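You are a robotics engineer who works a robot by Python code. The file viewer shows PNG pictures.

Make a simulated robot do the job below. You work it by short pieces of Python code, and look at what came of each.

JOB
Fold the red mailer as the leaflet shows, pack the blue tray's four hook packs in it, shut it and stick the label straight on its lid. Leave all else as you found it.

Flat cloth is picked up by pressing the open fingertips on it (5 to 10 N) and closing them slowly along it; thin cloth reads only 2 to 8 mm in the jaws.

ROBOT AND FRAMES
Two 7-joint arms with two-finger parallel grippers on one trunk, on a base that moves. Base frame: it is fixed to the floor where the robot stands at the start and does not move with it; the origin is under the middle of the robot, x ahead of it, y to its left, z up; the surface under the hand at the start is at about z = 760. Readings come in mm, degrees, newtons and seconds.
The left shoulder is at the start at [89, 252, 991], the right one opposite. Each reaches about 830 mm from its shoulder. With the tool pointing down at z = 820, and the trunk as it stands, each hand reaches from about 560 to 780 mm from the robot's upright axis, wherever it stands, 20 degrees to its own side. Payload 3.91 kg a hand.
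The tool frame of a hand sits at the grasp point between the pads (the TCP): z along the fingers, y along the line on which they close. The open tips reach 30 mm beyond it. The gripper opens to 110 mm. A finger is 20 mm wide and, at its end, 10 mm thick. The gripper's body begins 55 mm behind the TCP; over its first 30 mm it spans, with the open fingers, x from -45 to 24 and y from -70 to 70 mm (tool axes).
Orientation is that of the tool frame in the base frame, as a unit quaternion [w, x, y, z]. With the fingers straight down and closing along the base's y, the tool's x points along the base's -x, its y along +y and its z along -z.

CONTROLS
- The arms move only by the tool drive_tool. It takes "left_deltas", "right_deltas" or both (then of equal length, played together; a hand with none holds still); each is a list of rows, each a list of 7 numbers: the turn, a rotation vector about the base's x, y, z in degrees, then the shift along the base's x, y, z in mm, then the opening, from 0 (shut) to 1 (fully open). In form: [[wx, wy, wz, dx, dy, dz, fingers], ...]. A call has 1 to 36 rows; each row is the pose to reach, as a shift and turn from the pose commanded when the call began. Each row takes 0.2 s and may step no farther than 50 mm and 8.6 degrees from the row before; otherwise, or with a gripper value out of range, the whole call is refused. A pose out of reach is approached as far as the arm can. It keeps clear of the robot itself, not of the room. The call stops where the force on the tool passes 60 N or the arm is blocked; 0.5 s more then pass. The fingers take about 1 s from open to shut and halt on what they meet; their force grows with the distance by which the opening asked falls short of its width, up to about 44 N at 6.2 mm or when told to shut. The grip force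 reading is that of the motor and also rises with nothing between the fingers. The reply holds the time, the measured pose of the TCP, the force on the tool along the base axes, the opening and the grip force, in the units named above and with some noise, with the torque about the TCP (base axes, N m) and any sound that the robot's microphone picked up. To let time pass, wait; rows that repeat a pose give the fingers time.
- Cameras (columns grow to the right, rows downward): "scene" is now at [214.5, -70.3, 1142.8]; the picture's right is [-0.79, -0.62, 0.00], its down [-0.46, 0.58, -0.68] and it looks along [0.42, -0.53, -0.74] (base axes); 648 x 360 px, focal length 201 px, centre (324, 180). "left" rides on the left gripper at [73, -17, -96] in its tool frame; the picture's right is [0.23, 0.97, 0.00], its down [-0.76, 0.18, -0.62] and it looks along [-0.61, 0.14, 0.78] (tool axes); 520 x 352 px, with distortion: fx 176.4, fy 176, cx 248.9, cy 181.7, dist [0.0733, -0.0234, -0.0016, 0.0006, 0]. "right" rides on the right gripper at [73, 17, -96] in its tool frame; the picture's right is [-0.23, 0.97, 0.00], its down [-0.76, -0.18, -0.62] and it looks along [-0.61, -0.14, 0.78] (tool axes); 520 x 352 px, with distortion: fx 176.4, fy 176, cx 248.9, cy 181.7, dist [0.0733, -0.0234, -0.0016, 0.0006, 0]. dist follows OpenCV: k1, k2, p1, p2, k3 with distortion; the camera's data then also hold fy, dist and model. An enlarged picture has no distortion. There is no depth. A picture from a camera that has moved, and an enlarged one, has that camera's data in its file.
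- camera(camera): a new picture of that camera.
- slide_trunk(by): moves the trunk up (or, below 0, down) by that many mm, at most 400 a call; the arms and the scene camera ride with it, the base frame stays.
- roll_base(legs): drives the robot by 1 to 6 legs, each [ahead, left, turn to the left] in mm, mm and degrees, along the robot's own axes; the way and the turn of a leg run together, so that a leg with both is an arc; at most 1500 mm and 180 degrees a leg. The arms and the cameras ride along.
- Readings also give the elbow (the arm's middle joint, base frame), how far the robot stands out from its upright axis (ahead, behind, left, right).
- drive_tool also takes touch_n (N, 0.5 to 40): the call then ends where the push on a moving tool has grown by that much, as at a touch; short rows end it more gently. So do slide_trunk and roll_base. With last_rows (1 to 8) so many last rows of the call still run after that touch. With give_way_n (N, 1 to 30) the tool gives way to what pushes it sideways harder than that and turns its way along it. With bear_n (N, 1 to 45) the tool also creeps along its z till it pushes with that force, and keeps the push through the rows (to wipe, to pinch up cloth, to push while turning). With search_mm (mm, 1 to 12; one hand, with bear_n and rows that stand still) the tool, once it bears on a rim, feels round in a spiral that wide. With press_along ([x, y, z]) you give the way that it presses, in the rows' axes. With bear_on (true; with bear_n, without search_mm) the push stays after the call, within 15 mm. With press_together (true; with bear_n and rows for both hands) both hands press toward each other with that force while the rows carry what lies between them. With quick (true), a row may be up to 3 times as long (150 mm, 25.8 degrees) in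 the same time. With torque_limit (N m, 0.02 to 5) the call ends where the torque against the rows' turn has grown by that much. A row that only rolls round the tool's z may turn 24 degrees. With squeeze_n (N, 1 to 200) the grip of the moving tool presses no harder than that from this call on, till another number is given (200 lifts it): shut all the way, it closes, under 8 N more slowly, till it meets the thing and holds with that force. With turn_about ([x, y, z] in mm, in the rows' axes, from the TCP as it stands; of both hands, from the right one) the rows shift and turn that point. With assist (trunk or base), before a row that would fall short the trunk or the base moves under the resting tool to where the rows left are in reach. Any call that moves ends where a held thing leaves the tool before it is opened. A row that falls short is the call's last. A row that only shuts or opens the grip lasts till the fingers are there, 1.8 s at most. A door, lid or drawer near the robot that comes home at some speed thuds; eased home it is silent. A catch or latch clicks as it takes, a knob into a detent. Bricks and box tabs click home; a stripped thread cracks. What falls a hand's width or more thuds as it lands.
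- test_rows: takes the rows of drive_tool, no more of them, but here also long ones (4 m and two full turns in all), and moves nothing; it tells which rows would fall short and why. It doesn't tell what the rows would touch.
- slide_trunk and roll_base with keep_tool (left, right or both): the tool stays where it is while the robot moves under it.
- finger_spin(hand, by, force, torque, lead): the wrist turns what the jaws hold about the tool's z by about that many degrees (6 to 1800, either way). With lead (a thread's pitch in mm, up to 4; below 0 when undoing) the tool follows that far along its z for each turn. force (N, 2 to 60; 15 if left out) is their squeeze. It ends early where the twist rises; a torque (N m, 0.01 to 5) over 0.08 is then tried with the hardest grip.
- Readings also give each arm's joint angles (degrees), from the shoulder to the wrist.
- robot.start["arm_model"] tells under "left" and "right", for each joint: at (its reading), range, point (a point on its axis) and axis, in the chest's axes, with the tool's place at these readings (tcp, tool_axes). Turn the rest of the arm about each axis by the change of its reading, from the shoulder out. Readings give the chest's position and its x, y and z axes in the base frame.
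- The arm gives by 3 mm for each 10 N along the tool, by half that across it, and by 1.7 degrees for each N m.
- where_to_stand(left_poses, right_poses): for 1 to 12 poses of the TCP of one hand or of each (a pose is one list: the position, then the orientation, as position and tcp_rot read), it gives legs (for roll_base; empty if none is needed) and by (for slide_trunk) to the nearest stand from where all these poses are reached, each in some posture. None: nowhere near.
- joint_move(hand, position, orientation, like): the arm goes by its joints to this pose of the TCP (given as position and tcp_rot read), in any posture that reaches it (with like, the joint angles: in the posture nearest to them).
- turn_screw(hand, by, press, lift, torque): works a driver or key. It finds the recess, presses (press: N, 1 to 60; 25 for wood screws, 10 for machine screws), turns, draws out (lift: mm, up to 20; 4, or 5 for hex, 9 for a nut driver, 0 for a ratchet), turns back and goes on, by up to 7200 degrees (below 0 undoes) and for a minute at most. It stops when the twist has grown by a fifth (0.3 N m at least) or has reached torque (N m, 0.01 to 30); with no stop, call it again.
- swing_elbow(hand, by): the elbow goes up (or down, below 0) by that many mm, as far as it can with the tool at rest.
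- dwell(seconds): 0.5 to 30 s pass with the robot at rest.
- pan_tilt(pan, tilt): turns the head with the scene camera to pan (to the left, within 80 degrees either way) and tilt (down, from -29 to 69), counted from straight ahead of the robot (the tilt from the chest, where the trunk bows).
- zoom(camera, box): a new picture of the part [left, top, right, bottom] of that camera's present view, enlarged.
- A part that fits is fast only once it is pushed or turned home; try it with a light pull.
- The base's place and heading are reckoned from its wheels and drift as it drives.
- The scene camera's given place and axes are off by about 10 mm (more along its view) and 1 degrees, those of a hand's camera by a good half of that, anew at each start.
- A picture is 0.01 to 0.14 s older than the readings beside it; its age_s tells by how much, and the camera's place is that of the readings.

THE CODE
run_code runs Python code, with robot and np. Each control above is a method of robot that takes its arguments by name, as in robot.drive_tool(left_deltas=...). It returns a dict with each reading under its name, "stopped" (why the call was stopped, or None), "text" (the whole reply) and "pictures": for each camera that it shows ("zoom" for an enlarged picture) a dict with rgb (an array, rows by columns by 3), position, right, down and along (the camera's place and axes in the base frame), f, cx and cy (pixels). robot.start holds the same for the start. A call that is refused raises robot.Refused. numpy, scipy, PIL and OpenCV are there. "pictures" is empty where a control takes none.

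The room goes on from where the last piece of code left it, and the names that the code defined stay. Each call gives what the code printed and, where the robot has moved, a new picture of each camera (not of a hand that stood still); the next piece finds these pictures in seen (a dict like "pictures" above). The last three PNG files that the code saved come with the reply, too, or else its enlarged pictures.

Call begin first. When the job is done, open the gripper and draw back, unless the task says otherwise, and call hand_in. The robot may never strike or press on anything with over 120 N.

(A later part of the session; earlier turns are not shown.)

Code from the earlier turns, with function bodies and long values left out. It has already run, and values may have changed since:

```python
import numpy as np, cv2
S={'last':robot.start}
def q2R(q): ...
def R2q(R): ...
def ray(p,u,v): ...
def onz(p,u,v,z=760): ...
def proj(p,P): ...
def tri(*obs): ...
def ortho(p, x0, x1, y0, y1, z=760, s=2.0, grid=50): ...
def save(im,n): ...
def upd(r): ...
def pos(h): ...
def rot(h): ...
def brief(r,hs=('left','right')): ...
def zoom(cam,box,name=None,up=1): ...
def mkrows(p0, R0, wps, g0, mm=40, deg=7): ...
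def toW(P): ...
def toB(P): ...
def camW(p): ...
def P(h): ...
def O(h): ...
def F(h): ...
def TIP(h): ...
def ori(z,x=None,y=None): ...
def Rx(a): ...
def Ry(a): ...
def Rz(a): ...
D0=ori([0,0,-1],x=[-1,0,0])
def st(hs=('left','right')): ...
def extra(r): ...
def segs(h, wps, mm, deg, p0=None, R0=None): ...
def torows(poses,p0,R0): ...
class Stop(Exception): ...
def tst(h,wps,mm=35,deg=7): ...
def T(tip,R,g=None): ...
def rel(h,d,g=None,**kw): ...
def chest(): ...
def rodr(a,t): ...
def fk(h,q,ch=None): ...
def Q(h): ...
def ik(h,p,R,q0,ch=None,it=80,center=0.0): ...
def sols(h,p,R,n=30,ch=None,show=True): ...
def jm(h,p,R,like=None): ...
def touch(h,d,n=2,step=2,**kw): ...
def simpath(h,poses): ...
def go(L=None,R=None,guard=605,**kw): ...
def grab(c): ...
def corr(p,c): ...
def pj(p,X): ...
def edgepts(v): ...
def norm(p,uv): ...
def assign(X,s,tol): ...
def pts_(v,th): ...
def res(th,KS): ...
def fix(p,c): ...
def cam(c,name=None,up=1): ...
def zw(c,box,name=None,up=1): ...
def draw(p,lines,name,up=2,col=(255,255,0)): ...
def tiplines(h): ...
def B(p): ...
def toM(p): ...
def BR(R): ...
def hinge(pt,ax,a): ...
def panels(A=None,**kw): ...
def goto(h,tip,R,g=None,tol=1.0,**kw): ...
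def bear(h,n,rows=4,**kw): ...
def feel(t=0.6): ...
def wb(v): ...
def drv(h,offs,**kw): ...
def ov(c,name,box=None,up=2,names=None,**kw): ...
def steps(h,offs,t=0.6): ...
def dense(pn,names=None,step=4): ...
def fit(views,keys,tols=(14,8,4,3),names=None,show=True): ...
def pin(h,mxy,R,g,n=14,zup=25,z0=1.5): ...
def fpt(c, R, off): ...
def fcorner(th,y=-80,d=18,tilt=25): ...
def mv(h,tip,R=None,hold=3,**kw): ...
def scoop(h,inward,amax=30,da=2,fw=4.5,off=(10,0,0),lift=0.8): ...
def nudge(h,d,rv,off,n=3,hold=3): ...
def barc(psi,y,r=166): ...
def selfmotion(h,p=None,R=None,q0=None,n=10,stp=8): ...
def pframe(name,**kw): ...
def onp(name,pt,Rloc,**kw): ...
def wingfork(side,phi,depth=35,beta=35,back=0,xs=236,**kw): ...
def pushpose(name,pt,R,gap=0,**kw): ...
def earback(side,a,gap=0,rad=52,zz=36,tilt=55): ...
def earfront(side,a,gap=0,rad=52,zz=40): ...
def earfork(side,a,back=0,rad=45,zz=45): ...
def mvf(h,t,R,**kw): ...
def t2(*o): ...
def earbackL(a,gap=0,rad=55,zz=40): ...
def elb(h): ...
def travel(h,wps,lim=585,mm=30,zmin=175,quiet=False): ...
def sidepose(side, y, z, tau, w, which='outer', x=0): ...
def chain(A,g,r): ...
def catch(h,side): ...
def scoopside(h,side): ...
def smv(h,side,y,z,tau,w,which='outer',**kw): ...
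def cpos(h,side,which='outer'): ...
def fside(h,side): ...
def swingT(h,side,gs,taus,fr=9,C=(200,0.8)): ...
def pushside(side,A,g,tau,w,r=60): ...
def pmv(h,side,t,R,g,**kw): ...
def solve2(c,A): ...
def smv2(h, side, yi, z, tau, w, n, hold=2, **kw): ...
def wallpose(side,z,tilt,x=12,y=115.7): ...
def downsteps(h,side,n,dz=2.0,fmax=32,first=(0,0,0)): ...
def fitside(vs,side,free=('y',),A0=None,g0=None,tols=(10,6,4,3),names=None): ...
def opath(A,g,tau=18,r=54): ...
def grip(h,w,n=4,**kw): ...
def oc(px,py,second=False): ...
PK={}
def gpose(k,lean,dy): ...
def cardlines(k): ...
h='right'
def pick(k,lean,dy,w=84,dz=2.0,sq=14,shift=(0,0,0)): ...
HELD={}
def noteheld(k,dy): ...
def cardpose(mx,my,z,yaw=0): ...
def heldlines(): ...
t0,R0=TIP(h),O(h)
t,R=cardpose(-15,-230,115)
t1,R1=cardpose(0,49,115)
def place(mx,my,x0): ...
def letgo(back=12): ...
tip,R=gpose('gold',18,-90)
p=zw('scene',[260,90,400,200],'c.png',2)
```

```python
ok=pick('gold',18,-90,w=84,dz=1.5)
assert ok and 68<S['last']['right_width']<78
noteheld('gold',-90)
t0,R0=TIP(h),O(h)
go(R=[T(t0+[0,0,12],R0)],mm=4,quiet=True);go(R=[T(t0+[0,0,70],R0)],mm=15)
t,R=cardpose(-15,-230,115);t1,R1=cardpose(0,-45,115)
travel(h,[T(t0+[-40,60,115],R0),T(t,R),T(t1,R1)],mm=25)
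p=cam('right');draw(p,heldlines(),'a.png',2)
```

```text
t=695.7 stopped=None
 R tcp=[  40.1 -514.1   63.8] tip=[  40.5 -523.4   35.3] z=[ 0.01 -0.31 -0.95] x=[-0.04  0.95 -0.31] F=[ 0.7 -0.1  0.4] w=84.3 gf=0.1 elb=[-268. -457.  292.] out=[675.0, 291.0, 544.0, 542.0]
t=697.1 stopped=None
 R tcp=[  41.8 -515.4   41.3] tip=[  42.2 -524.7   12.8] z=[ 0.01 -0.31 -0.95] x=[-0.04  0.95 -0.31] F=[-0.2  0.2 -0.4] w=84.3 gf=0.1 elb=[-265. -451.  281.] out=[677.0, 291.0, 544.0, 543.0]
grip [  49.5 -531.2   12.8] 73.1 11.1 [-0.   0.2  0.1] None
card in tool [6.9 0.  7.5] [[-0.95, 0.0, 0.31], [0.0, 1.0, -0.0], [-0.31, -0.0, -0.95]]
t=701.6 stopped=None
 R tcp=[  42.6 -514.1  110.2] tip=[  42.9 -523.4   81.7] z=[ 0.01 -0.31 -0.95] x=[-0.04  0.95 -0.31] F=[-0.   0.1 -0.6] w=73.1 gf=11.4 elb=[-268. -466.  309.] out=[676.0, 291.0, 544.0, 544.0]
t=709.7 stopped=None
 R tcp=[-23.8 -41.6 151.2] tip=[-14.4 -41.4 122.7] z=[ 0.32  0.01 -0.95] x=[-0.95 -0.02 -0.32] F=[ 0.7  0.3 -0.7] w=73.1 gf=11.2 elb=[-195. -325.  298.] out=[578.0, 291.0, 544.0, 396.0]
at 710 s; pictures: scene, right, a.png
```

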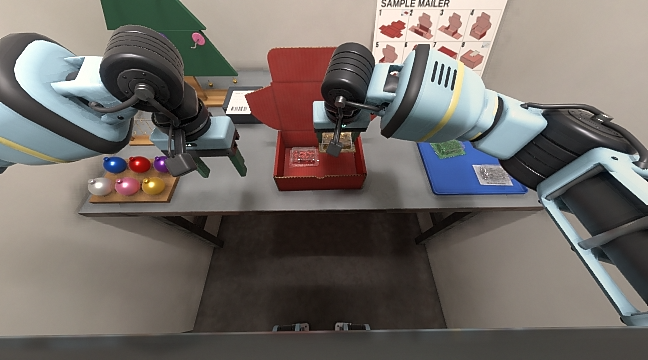

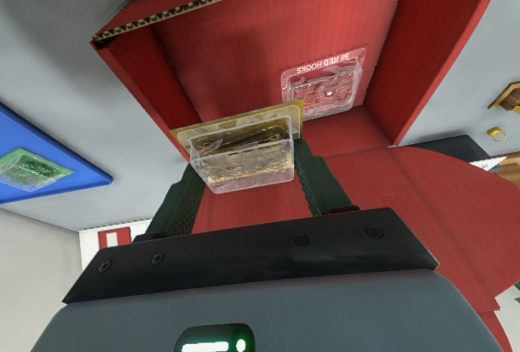

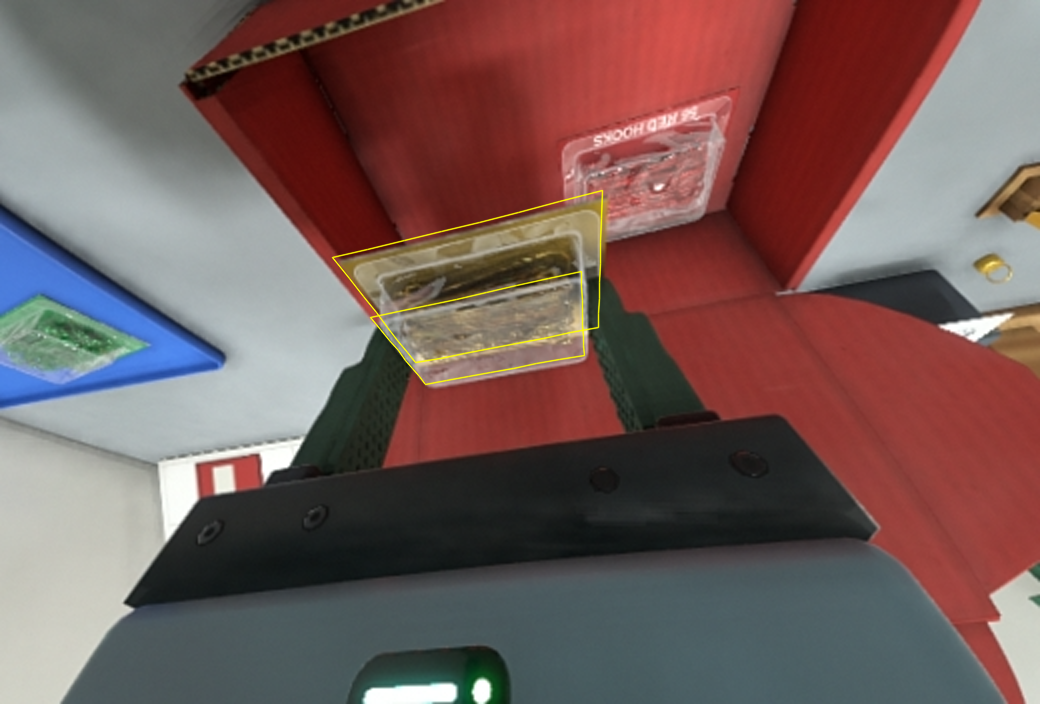

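```python
HELD['loc']=np.array([5.0,0,7.7])
ok=place(38.5,-49,22)
p=cam('right');draw(p,heldlines(),'a.png',2)
if ok: letgo()
p=cam('right','b.png',2)
```

```text
t=711.7 stopped=None
 R tcp=[ -5.8 -41.   82.2] tip=[  3.3 -40.8  53.6] z=[ 0.3   0.01 -0.95] x=[-0.95 -0.01 -0.3 ] F=[-1.1 -0.4 -1. ] w=73.1 gf=11.5 elb=[-204. -320.  268.] out=[596.0, 291.0, 544.0, 387.0]
t=713.8 stopped=None
 R tcp=[ 14.6 -42.3  43.8] tip=[ 23.8 -42.1  15.2] z=[ 0.31  0.01 -0.95] x=[-0.95 -0.02 -0.31] F=[0.3 0.  0.3] w=73.1 gf=11.3 elb=[-206. -306.  256.] out=[616.0, 291.0, 544.0, 377.0]
t=714.9 stopped=None
 R tcp=[ 11.  -43.6  43. ] tip=[ 20.2 -43.3  14.4] z=[ 0.31  0.01 -0.95] x=[-0.95 -0.02 -0.31] F=[0.5 0.2 0.4] w=73.1 gf=11.2 elb=[-208. -310.  254.] out=[614.0, 291.0, 544.0, 379.0]
  >> stopped in row 4 (right hand): the force on the tool changed by as much as was asked; the commanded pose now lies on the row's line, as far along as the tool got
t=716.2 stopped=stopped in row 4 (right hand): the force on the tool changed by as much as was asked; the commanded pose now lies on the row's line, as far along as the tool got
 R tcp=[ 12.5 -41.2  39.4] tip=[ 21.7 -41.   10.8] z=[ 0.31  0.01 -0.95] x=[-0.95 -0.02 -0.31] F=[ 0.1 -0.4  0.5] w=73.1 gf=11.1 elb=[-203. -306.  255.] out=[615.0, 291.0, 544.0, 376.0]
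card at [ 38.4 -47.2   2. ]
grip [ 40.8 -47.2  10.8] 81.1 0.0 [-0.  -0.1 -0. ] None
FL [-0.4  0.8  0.4] FR [-0.3 -0.3  0.2]
t=721.0 stopped=None
 R tcp=[-12.5 -28.5 153.7] tip=[ -3.3 -28.3 125.1] z=[ 0.31  0.01 -0.95] x=[-0.95 -0.02 -0.31] F=[0.3 0.7 0.6] w=81.1 gf=0.0 elb=[-195. -312.  305.] out=[590.0, 291.0, 544.0, 381.0]
at 721 s; pictures: scene, right, a.png, b.png
```

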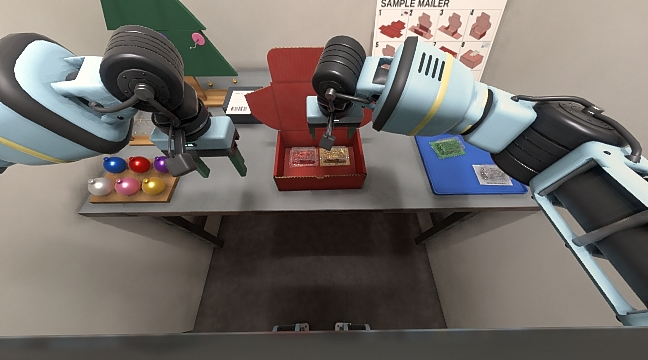

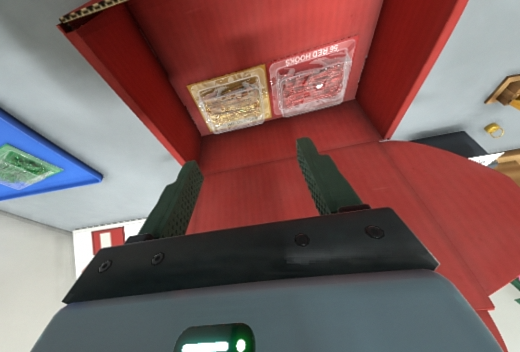

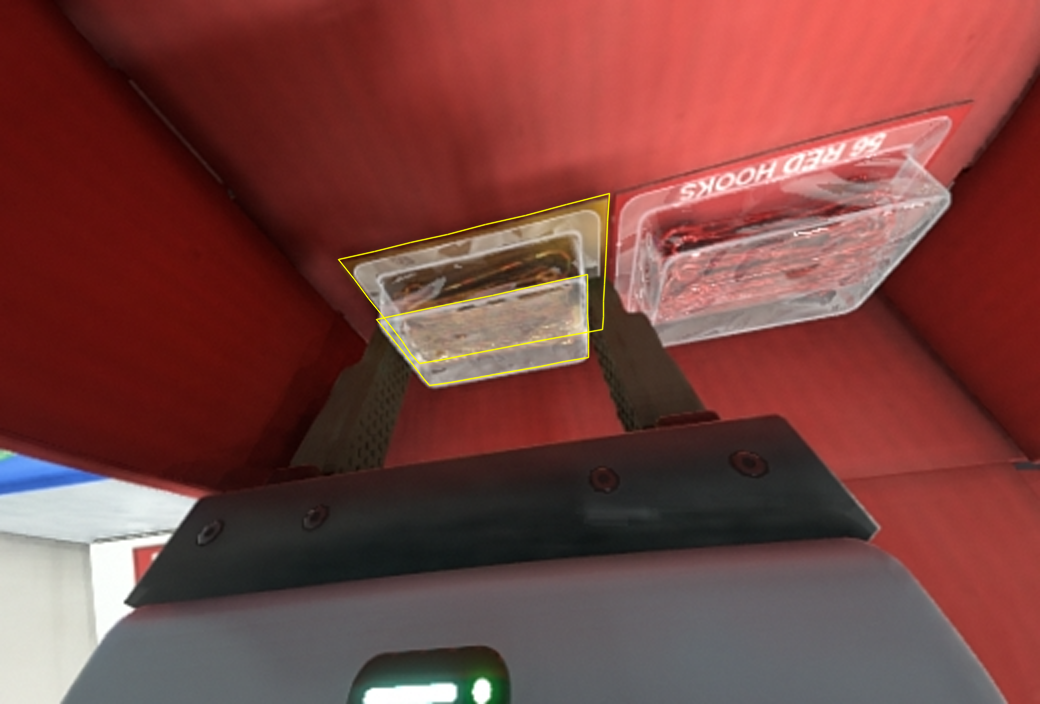

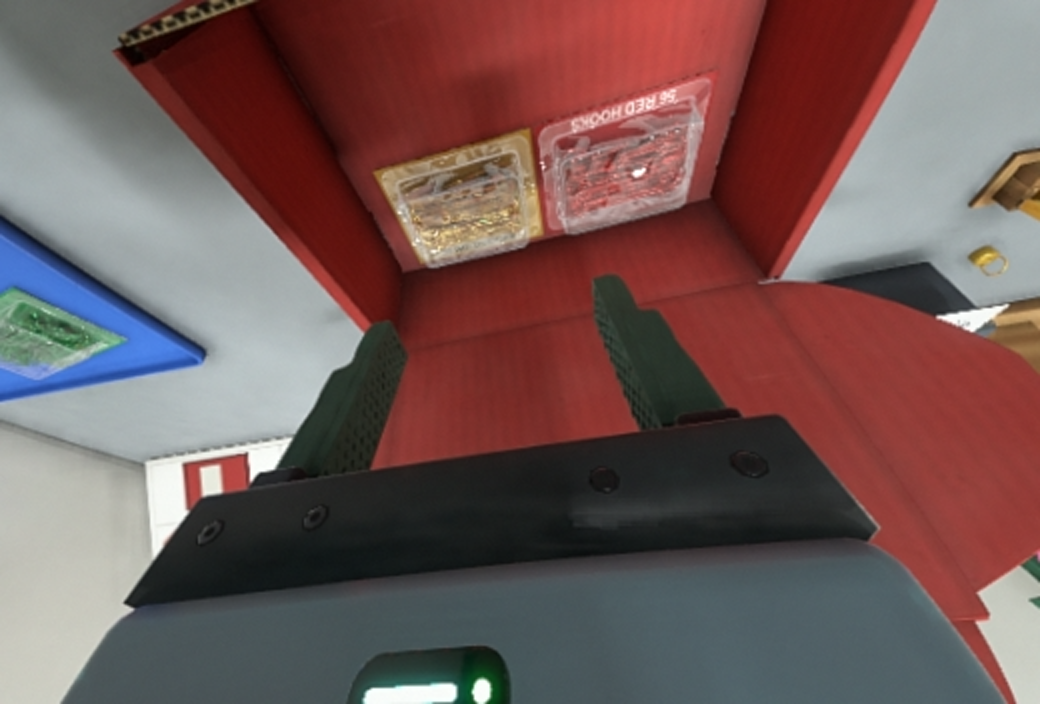

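```python
tip,R=gpose('green',0,-180)
wps=[T(B([-30,-230,130]),BR(Rz(-50)*Ry(-10)*D0),0.8),T(tip+[-60,40,110],Rz(-120)*D0,0.8),T(tip+[0,0,90],R,0.8),T(tip+[0,0,45],R,0.8)]
print(simpath(h,segs(h,wps+[T(tip,R)],30,7)))
travel(h,wps,mm=30)
p=cam('right');draw(p,sum([cardlines(k) for k in('green','silver')],[]),'b.png',2)
```

```text
(np.float64(560.0857900700457), np.float64(12.257609236660244), np.float64(0.0008749223249291993), array([  89.7,   37.2,  -59.3,   50.1, -114.8,   86.1,   -3.2]))
t=730.0 stopped=None
 R tcp=[  49.8 -413.1   82.9] tip=[  49.8 -413.1   52.9] z=[-0.  0. -1.] x=[0.98 0.2  0.  ] F=[0.6 0.3 0.9] w=87.5 gf=0.1 elb=[-257. -439.  280.] out=[729.0, 291.0, 544.0, 519.0]
at 730 s; pictures: scene, right, b.png
```

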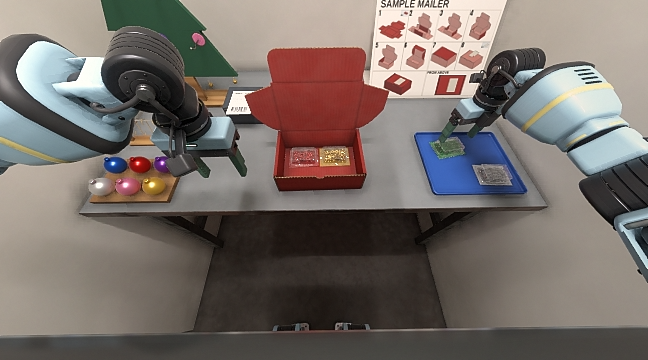

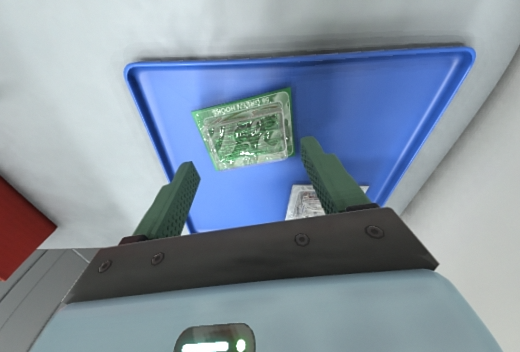

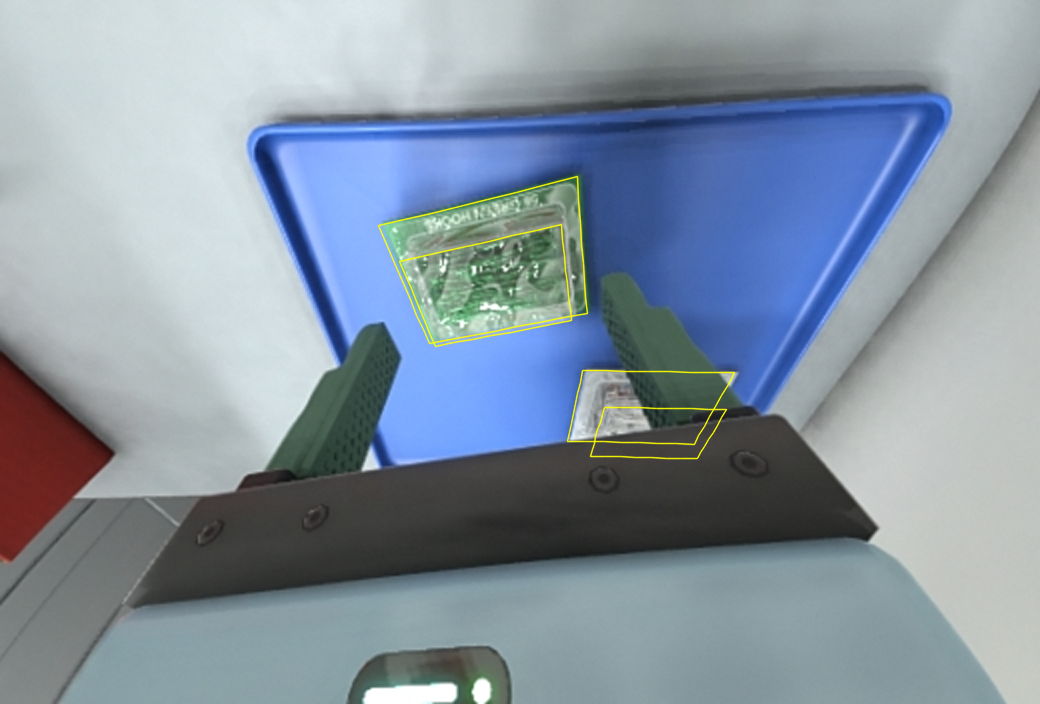

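```python
ok=pick('green',0,-180,w=85,dz=1.5)
assert ok and 68<S['last']['right_width']<78
noteheld('green',-180)
t0,R0=TIP(h),O(h)
go(R=[T(t0+[0,0,12],R0)],mm=4,quiet=True);go(R=[T(t0+[0,0,70],R0)],mm=15)
t,R=cardpose(-30,-230,115,-30);t1,R1=cardpose(-33,42,115)
travel(h,[T(t0+[-40,30,115],Rz(40)*R0),T(t0+[-70,90,115],Rz(90)*R0),T(t,R),T(*cardpose(-33,-100,115)),T(t1,R1)],mm=25)
p=cam('right');draw(p,heldlines(),'a.png',2)
```

```text
t=731.3 stopped=None
 R tcp=[  50.2 -413.3   66.8] tip=[  50.2 -413.5   36.8] z=[-0.   -0.01 -1.  ] x=[ 0.98  0.2  -0.  ] F=[-0.2  0.2 -0.1] w=84.7 gf=0.0 elb=[-256. -435.  274.] out=[730.0, 291.0, 544.0, 514.0]
t=732.9 stopped=None
 R tcp=[  50.7 -415.1   40.1] tip=[  50.6 -415.1   10.1] z=[-0.  0. -1.] x=[0.98 0.2  0.  ] F=[-0.7  0.1  0.8] w=84.7 gf=0.1 elb=[-253. -430.  266.] out=[731.0, 291.0, 544.0, 506.0]
grip [  61.8 -423.5    9.9] 72.9 12.1 [-0.   0.2 -0.3] None
card in tool [-1.5  0.   6.4] [[-1.0, 0.0, -0.0], [0.0, 1.0, -0.0], [0.0, -0.0, -1.0]]
t=737.2 stopped=None
 R tcp=[  52.9 -415.7  109.1] tip=[  52.8 -415.6   79.1] z=[-0.  0. -1.] x=[0.98 0.19 0.  ] F=[-0.2  0.2 -0.5] w=72.9 gf=11.5 elb=[-252. -441.  292.] out=[732.0, 291.0, 544.0, 520.0]
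t=747.7 stopped=None
 R tcp=[-55.8  46.6 150.5] tip=[-55.7  46.5 120.5] z=[ 0. -0. -1.] x=[-1.   -0.01 -0.  ] F=[-0.7 -0.  -1.1] w=72.9 gf=12.0 elb=[-189. -227.  305.] out=[568.0, 291.0, 544.0, 313.0]
at 748 s; pictures: scene, right, a.png
```

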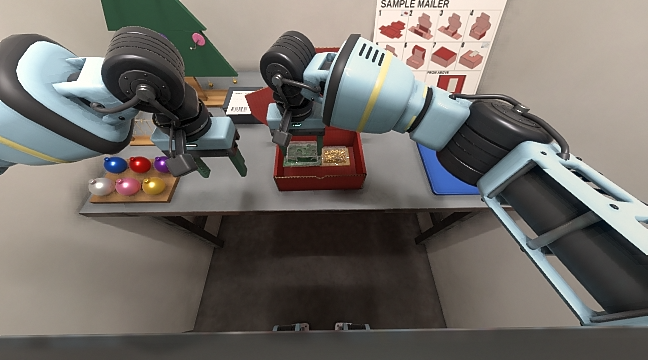

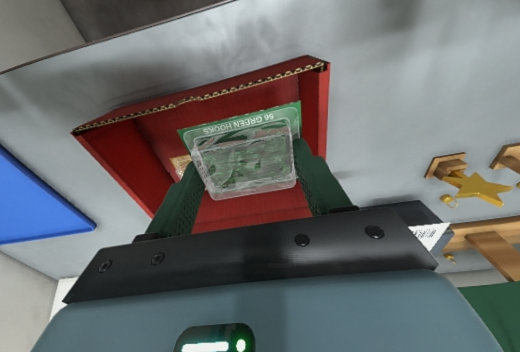

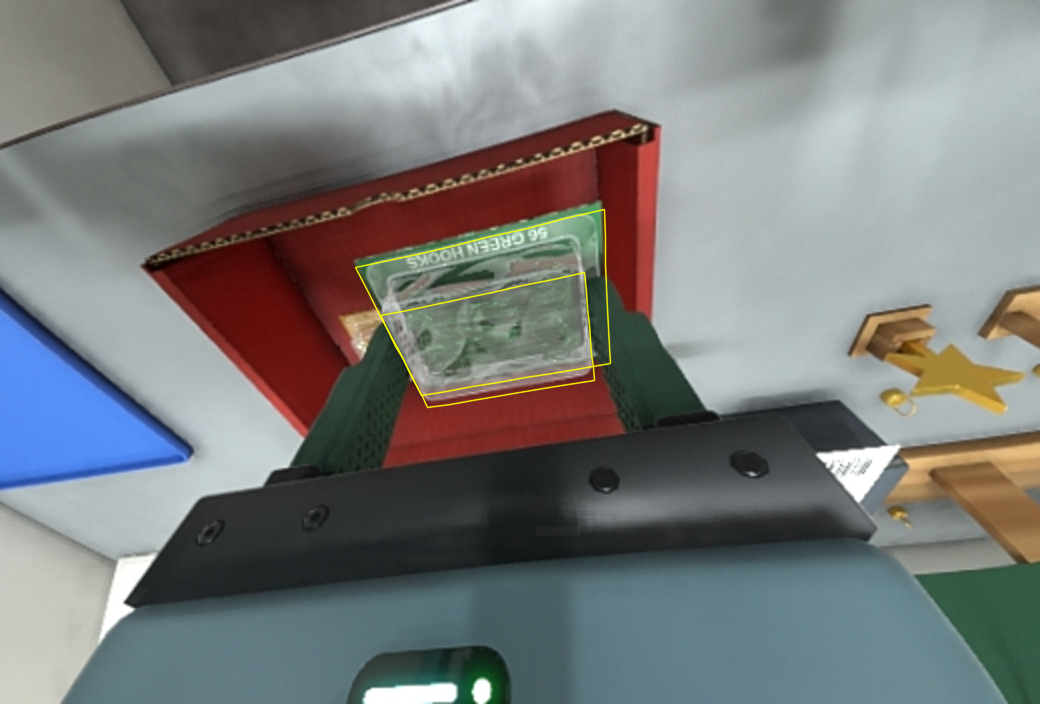

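```python
HELD['loc']=np.array([0.5,0,7.0])
def place(mx,my,x0,dx=-3):
    a=[T(*cardpose(x0,my*0.92,95)),T(*cardpose(x0,my*0.97,40)),T(*cardpose(mx+dx,my,14)),T(*cardpose(mx,my,8))]
    r=go(R=a[:2],mm=10);r=go(R=a[2:],mm=6,touch_n=5)
    if r['stopped']: return False
    goto(h,*cardpose(mx,my,6.5))
    r=touch(h,[0,0,-9],2.5,1.5)
    print('card at',toM(TIP(h)+O(h).apply(HELD['loc'])))
    return True
ok=place(-34.5,48.5,-34,dx=-1)
p=cam('right');draw(p,heldlines(),'a.png',2)
if ok: letgo(back=-3)
p=cam('right','b.png',2)
```

```text
t=749.6 stopped=None
 R tcp=[-58.   49.3  75.3] tip=[-57.8  49.2  45.3] z=[ 0.01 -0.   -1.  ] x=[-1.   -0.02 -0.01] F=[-0.5  0.6 -0.1] w=72.9 gf=11.9 elb=[-199. -225.  271.] out=[567.0, 291.0, 544.0, 310.0]
t=751.4 stopped=None
 R tcp=[-54.9  52.6  46.2] tip=[-55.   52.5  16.2] z=[-0.01 -0.   -1.  ] x=[-1.   -0.02  0.01] F=[ 0.   0.5 -0.7] w=72.9 gf=11.7 elb=[-205. -216.  257.] out=[572.0, 291.0, 544.0, 308.0]
t=752.6 stopped=None
 R tcp=[-55.6  54.4  43.3] tip=[-55.8  54.3  13.3] z=[-0. -0. -1.] x=[-1.   -0.02  0.  ] F=[ 0.2 -0.1  0.2] w=72.9 gf=11.9 elb=[-201. -215.  255.] out=[572.0, 291.0, 544.0, 308.0]
  >> stopped in row 5 (right hand): the force on the tool changed by as much as was asked; the commanded pose now lies on the row's line, as far along as the tool got
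t=754.1 stopped=stopped in row 5 (right hand): the force on the tool changed by as much as was asked; the commanded pose now lies on the row's line, as far along as the tool got
 R tcp=[-55.3  56.3  40. ] tip=[-55.4  56.2  10. ] z=[-0. -0. -1.] x=[-1.   -0.02  0.  ] F=[ 0.1  1.  -0.3] w=72.9 gf=11.3 elb=[-203. -212.  260.] out=[571.0, 291.0, 544.0, 308.0]
card at [-34.4  51.8   3. ]
grip [-33.8  51.8  10. ] 81.5 0.0 [0.1 0.1 0.1] None
FL [ 0.1 -0.8  0.4] FR [0.3 0.9 1.3]
t=758.8 stopped=None
 R tcp=[-51.8  42.6 153.3] tip=[-51.9  42.4 123.3] z=[-0. -0. -1.] x=[-1.   -0.02  0.  ] F=[ 0.1 -0.6 -0.2] w=81.5 gf=0.1 elb=[-185. -234.  314.] out=[575.0, 291.0, 544.0, 313.0]
at 759 s; pictures: scene, right, a.png, b.png
```

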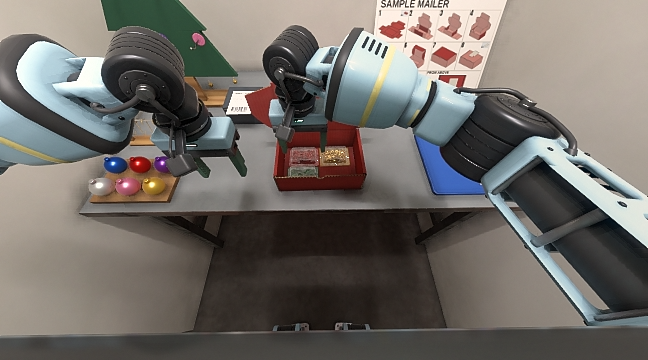

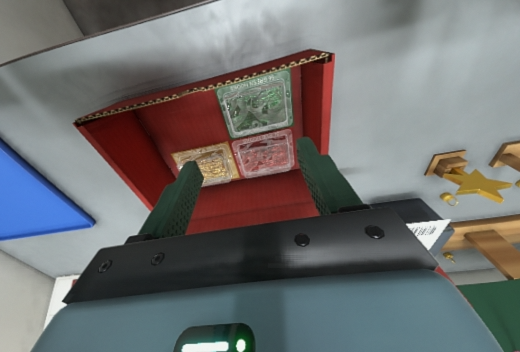

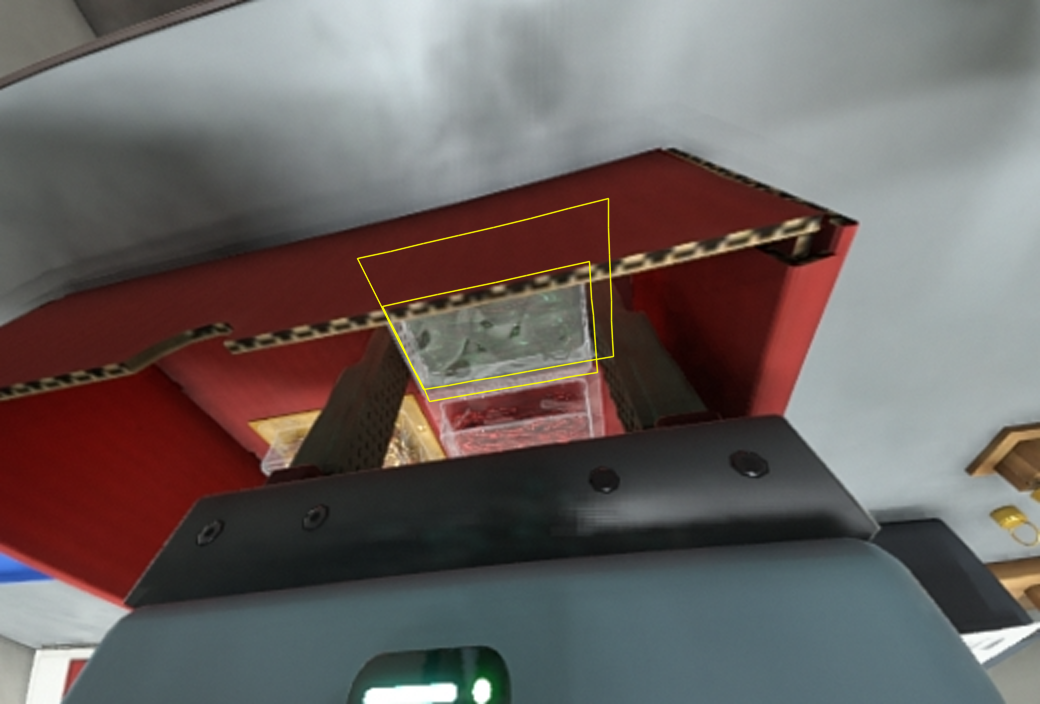

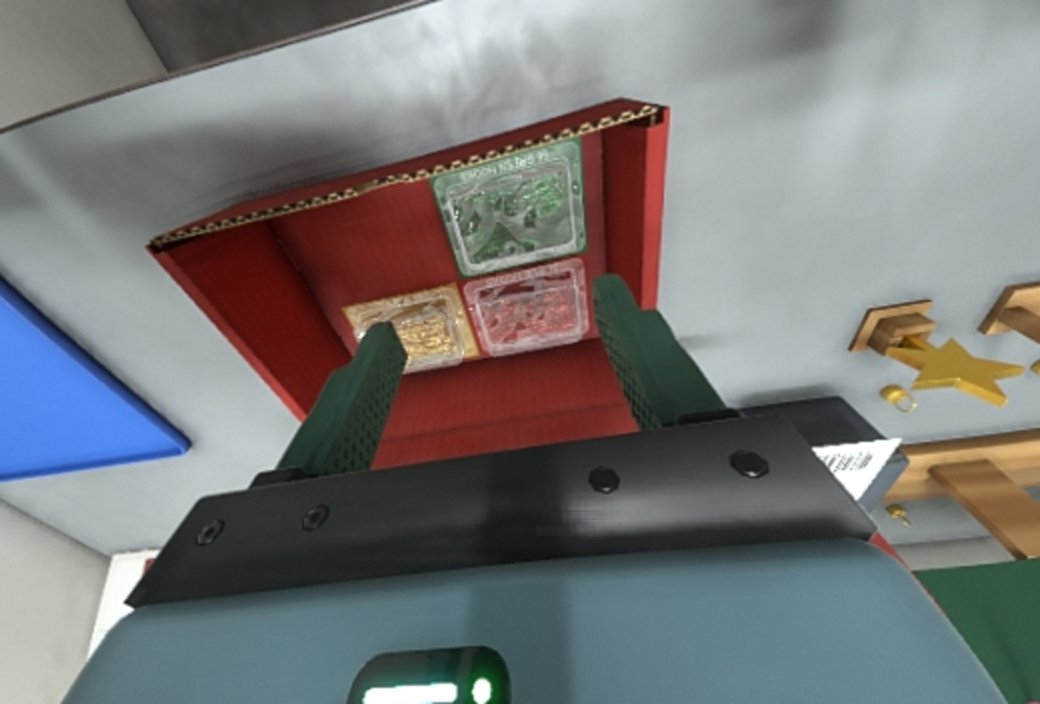

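```python
tip,R=gpose('silver',9,-180)
wps=[T(B([-33,-120,130]),BR(D0),0.8),T(B([-30,-240,130]),BR(Rz(-40)*D0),0.8),T([0,-380,125],Rz(-110)*D0,0.8),T(tip+[35,35,80],Rz(10)*R,0.8),T(tip+[0,0,45],R,0.8)]
print(simpath(h,segs(h,wps+[T(tip,R)],30,7)))
travel(h,wps,mm=30,lim=592)
p=cam('right');draw(p,sum([cardlines(k) for k in('silver',)],[]),'b.png',2)
```

```text
(np.float64(587.420561819606), np.float64(14.198729101315422), np.float64(0.002067233826464488), array([  85. ,   55.1,  -63.1,   61.8, -104.5,   90.8,    6.2]))
t=770.3 stopped=None
 R tcp=[ -49.5 -514.4   82. ] tip=[ -54.3 -514.3   52.4] z=[-0.16  0.   -0.99] x=[ 0.99 -0.04 -0.16] F=[-0.4 -0.8  0.5] w=88.3 gf=0.0 elb=[-330. -511.  290.] out=[645.0, 291.0, 544.0, 592.0]
at 770 s; pictures: scene, right, b.png
```

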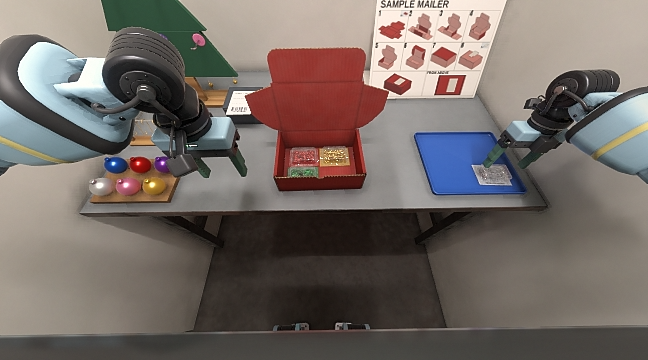

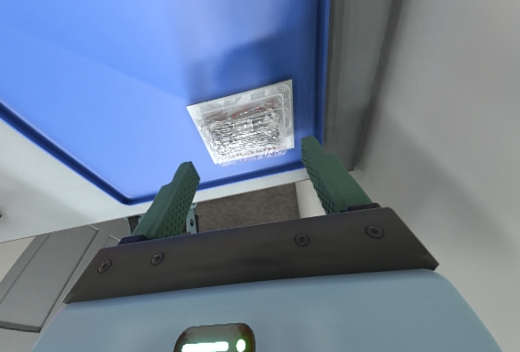

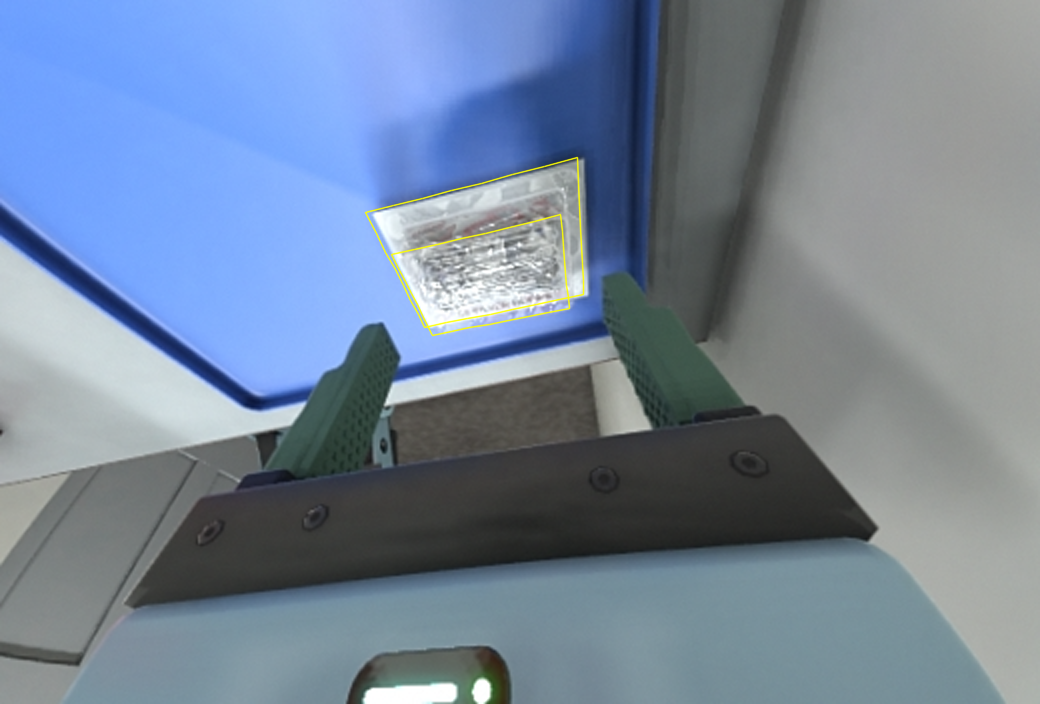

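```python
ok=pick('silver',9,-180,w=86,dz=1.5,shift=(0,-1.5,0))
assert ok and 68<S['last']['right_width']<78
noteheld('silver',-180)
t0,R0=TIP(h),O(h)
go(R=[T(t0+[0,0,12],R0)],mm=4,quiet=True);go(R=[T(t0+[10,10,70],R0)],mm=15)
t,R=cardpose(-30,-230,115,-30);t1,R1=cardpose(-33,-45,115)
travel(h,[T(t0+[40,70,115],Rz(20)*R0),T([-10,-330,125],Rz(90)*R0),T(t,R),T(*cardpose(-33,-120,115)),T(t1,R1)],mm=25,lim=592)
p=cam('right');draw(p,heldlines(),'a.png',2)
```

```text
t=771.5 stopped=None
 R tcp=[ -49.9 -517.    62.7] tip=[ -54.3 -516.9   33. ] z=[-0.15  0.   -0.99] x=[ 0.99 -0.04 -0.15] F=[ 0.2 -0.2  0. ] w=86.5 gf=0.0 elb=[-327. -512.  286.] out=[643.0, 290.0, 544.0, 593.0]
t=773.0 stopped=None
 R tcp=[ -50.3 -517.6   40. ] tip=[ -55.1 -517.2   10.4] z=[-0.16  0.01 -0.99] x=[ 0.99 -0.04 -0.16] F=[0.5 0.3 0.2] w=86.5 gf=0.1 elb=[-324. -504.  275.] out=[644.0, 290.0, 544.0, 590.0]
grip [ -47.6 -521.2   10.2] 73.5 12.0 [0.1 0.2 0.1] None
card in tool [1.7 0.  6.5] [[-0.99, 0.0, 0.16], [0.0, 1.0, -0.01], [-0.16, -0.01, -0.99]]
t=777.7 stopped=None
 R tcp=[ -41.4 -508.4  110.1] tip=[ -46.2 -508.    80.5] z=[-0.16  0.01 -0.99] x=[ 0.99 -0.05 -0.16] F=[ 0.5  0.2 -0.5] w=73.5 gf=12.1 elb=[-324. -508.  298.] out=[652.0, 290.0, 544.0, 590.0]
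t=787.6 stopped=None
 R tcp=[-56.8 -38.9 151.6] tip=[-51.9 -39.  122. ] z=[ 0.16 -0.   -0.99] x=[-0.99 -0.02 -0.16] F=[0.4 0.3 0. ] w=73.5 gf=12.4 elb=[-197. -325.  302.] out=[556.0, 290.0, 544.0, 393.0]
at 788 s; pictures: scene, right, a.png
```

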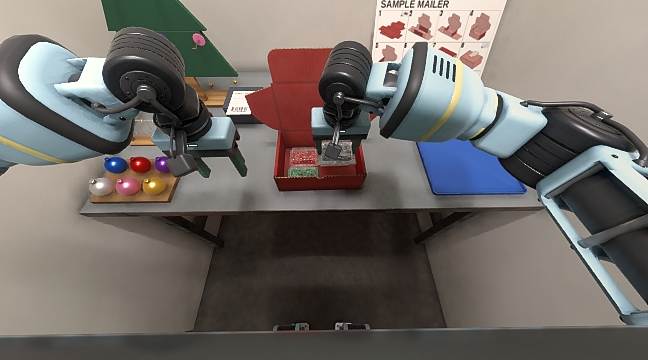

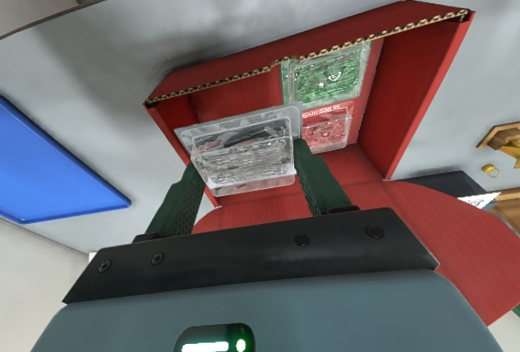

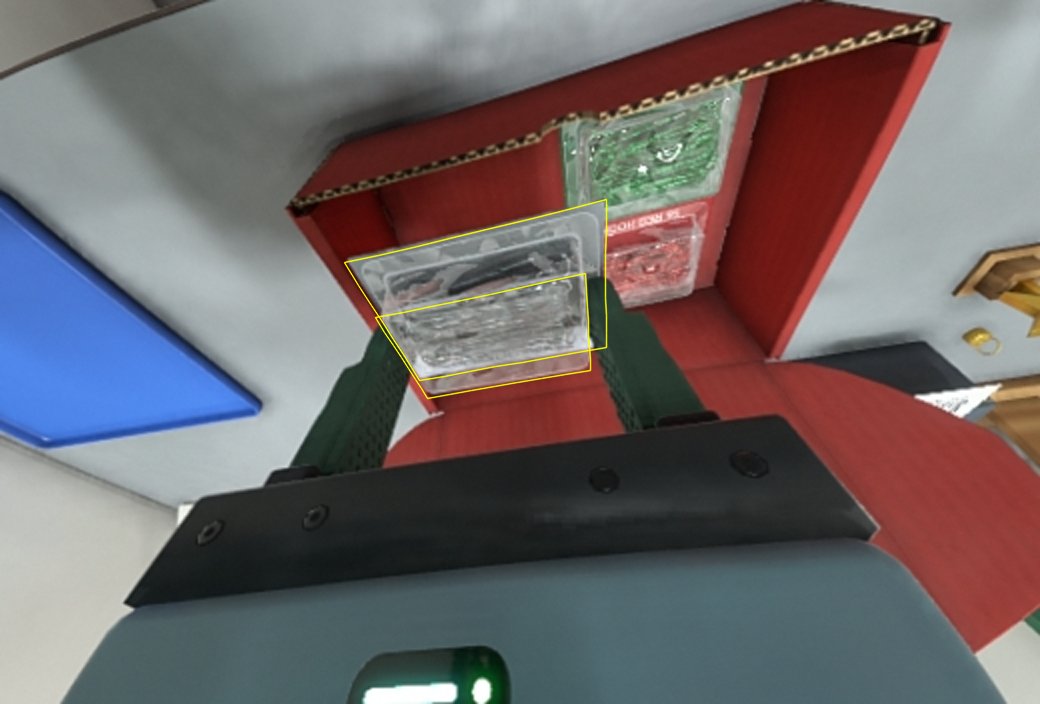

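```python
HELD['loc']=np.array([2.3,0,6.8])
ok=place(-34.5,-48.5,-34,dx=-1)
if ok: letgo(back=-3)
travel(h,[T(B([-10,-20,150]),BR(D0),0.9)])
p=zw('right',[100,0,400,200],'a.png',2)
o=ortho(cam('right'),-120,80,-130,140,3,4);save(o,'b.png')
```

```text
t=789.5 stopped=None
 R tcp=[-57.3 -45.2  76.3] tip=[-52.6 -45.2  46.7] z=[ 0.16  0.   -0.99] x=[-0.99 -0.02 -0.16] F=[ 0.3 -0.5 -0.4] w=73.5 gf=12.3 elb=[-207. -328.  271.] out=[556.0, 290.0, 544.0, 397.0]
t=791.4 stopped=None
 R tcp=[-58.  -43.5  44.3] tip=[-53.3 -43.7  14.7] z=[ 0.16 -0.01 -0.99] x=[-0.99 -0.03 -0.16] F=[ 0.5  1.2 -0.4] w=73.5 gf=11.5 elb=[-213. -323.  255.] out=[555.0, 290.0, 544.0, 390.0]
t=791.9 stopped=None
 R tcp=[-57.1 -44.   43. ] tip=[-52.2 -44.3  13.4] z=[ 0.16 -0.01 -0.99] x=[-0.99 -0.02 -0.16] F=[-0.3  0.2 -0.1] w=73.5 gf=11.3 elb=[-211. -324.  256.] out=[555.0, 290.0, 544.0, 391.0]
  >> stopped in row 3 (right hand): the force on the tool changed by as much as was asked; the commanded pose now lies on the row's line, as far along as the tool got
t=793.0 stopped=stopped in row 3 (right hand): the force on the tool changed by as much as was asked; the commanded pose now lies on the row's line, as far along as the tool got
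 R tcp=[-56.9 -43.3  39.9] tip=[-51.9 -43.4  10.3] z=[ 0.16 -0.01 -0.99] x=[-0.99 -0.02 -0.16] F=[ 0.7 -0.7  0.2] w=73.5 gf=11.6 elb=[-213. -323.  254.] out=[555.0, 290.0, 544.0, 390.0]
card at [-33.9 -47.9   3.2]
grip [-32.8 -47.9  10.4] 81.4 0.1 [ 0.2  0.2 -0. ] None
FL [ 0.2 -0.4  0.1] FR [-0.3 -0.1  0.4]
t=797.7 stopped=None
 R tcp=[-52.9 -26.7 154.6] tip=[-48.  -26.9 125. ] z=[ 0.16 -0.01 -0.99] x=[-0.99 -0.02 -0.16] F=[0.3 0.  0.6] w=81.4 gf=0.1 elb=[-195. -312.  310.] out=[559.0, 290.0, 544.0, 381.0]
t=798.6 stopped=None
 R tcp=[-29.4 -16.1 179.8] tip=[-29.6 -16.  149.8] z=[-0.01  0.   -1.  ] x=[-1.   -0.02  0.01] F=[-1.1  0.1  0.3] w=99.3 gf=0.1 elb=[-186. -278.  328.] out=[598.0, 290.0, 544.0, 354.0]
at 799 s; pictures: scene, right, a.png, b.png
```

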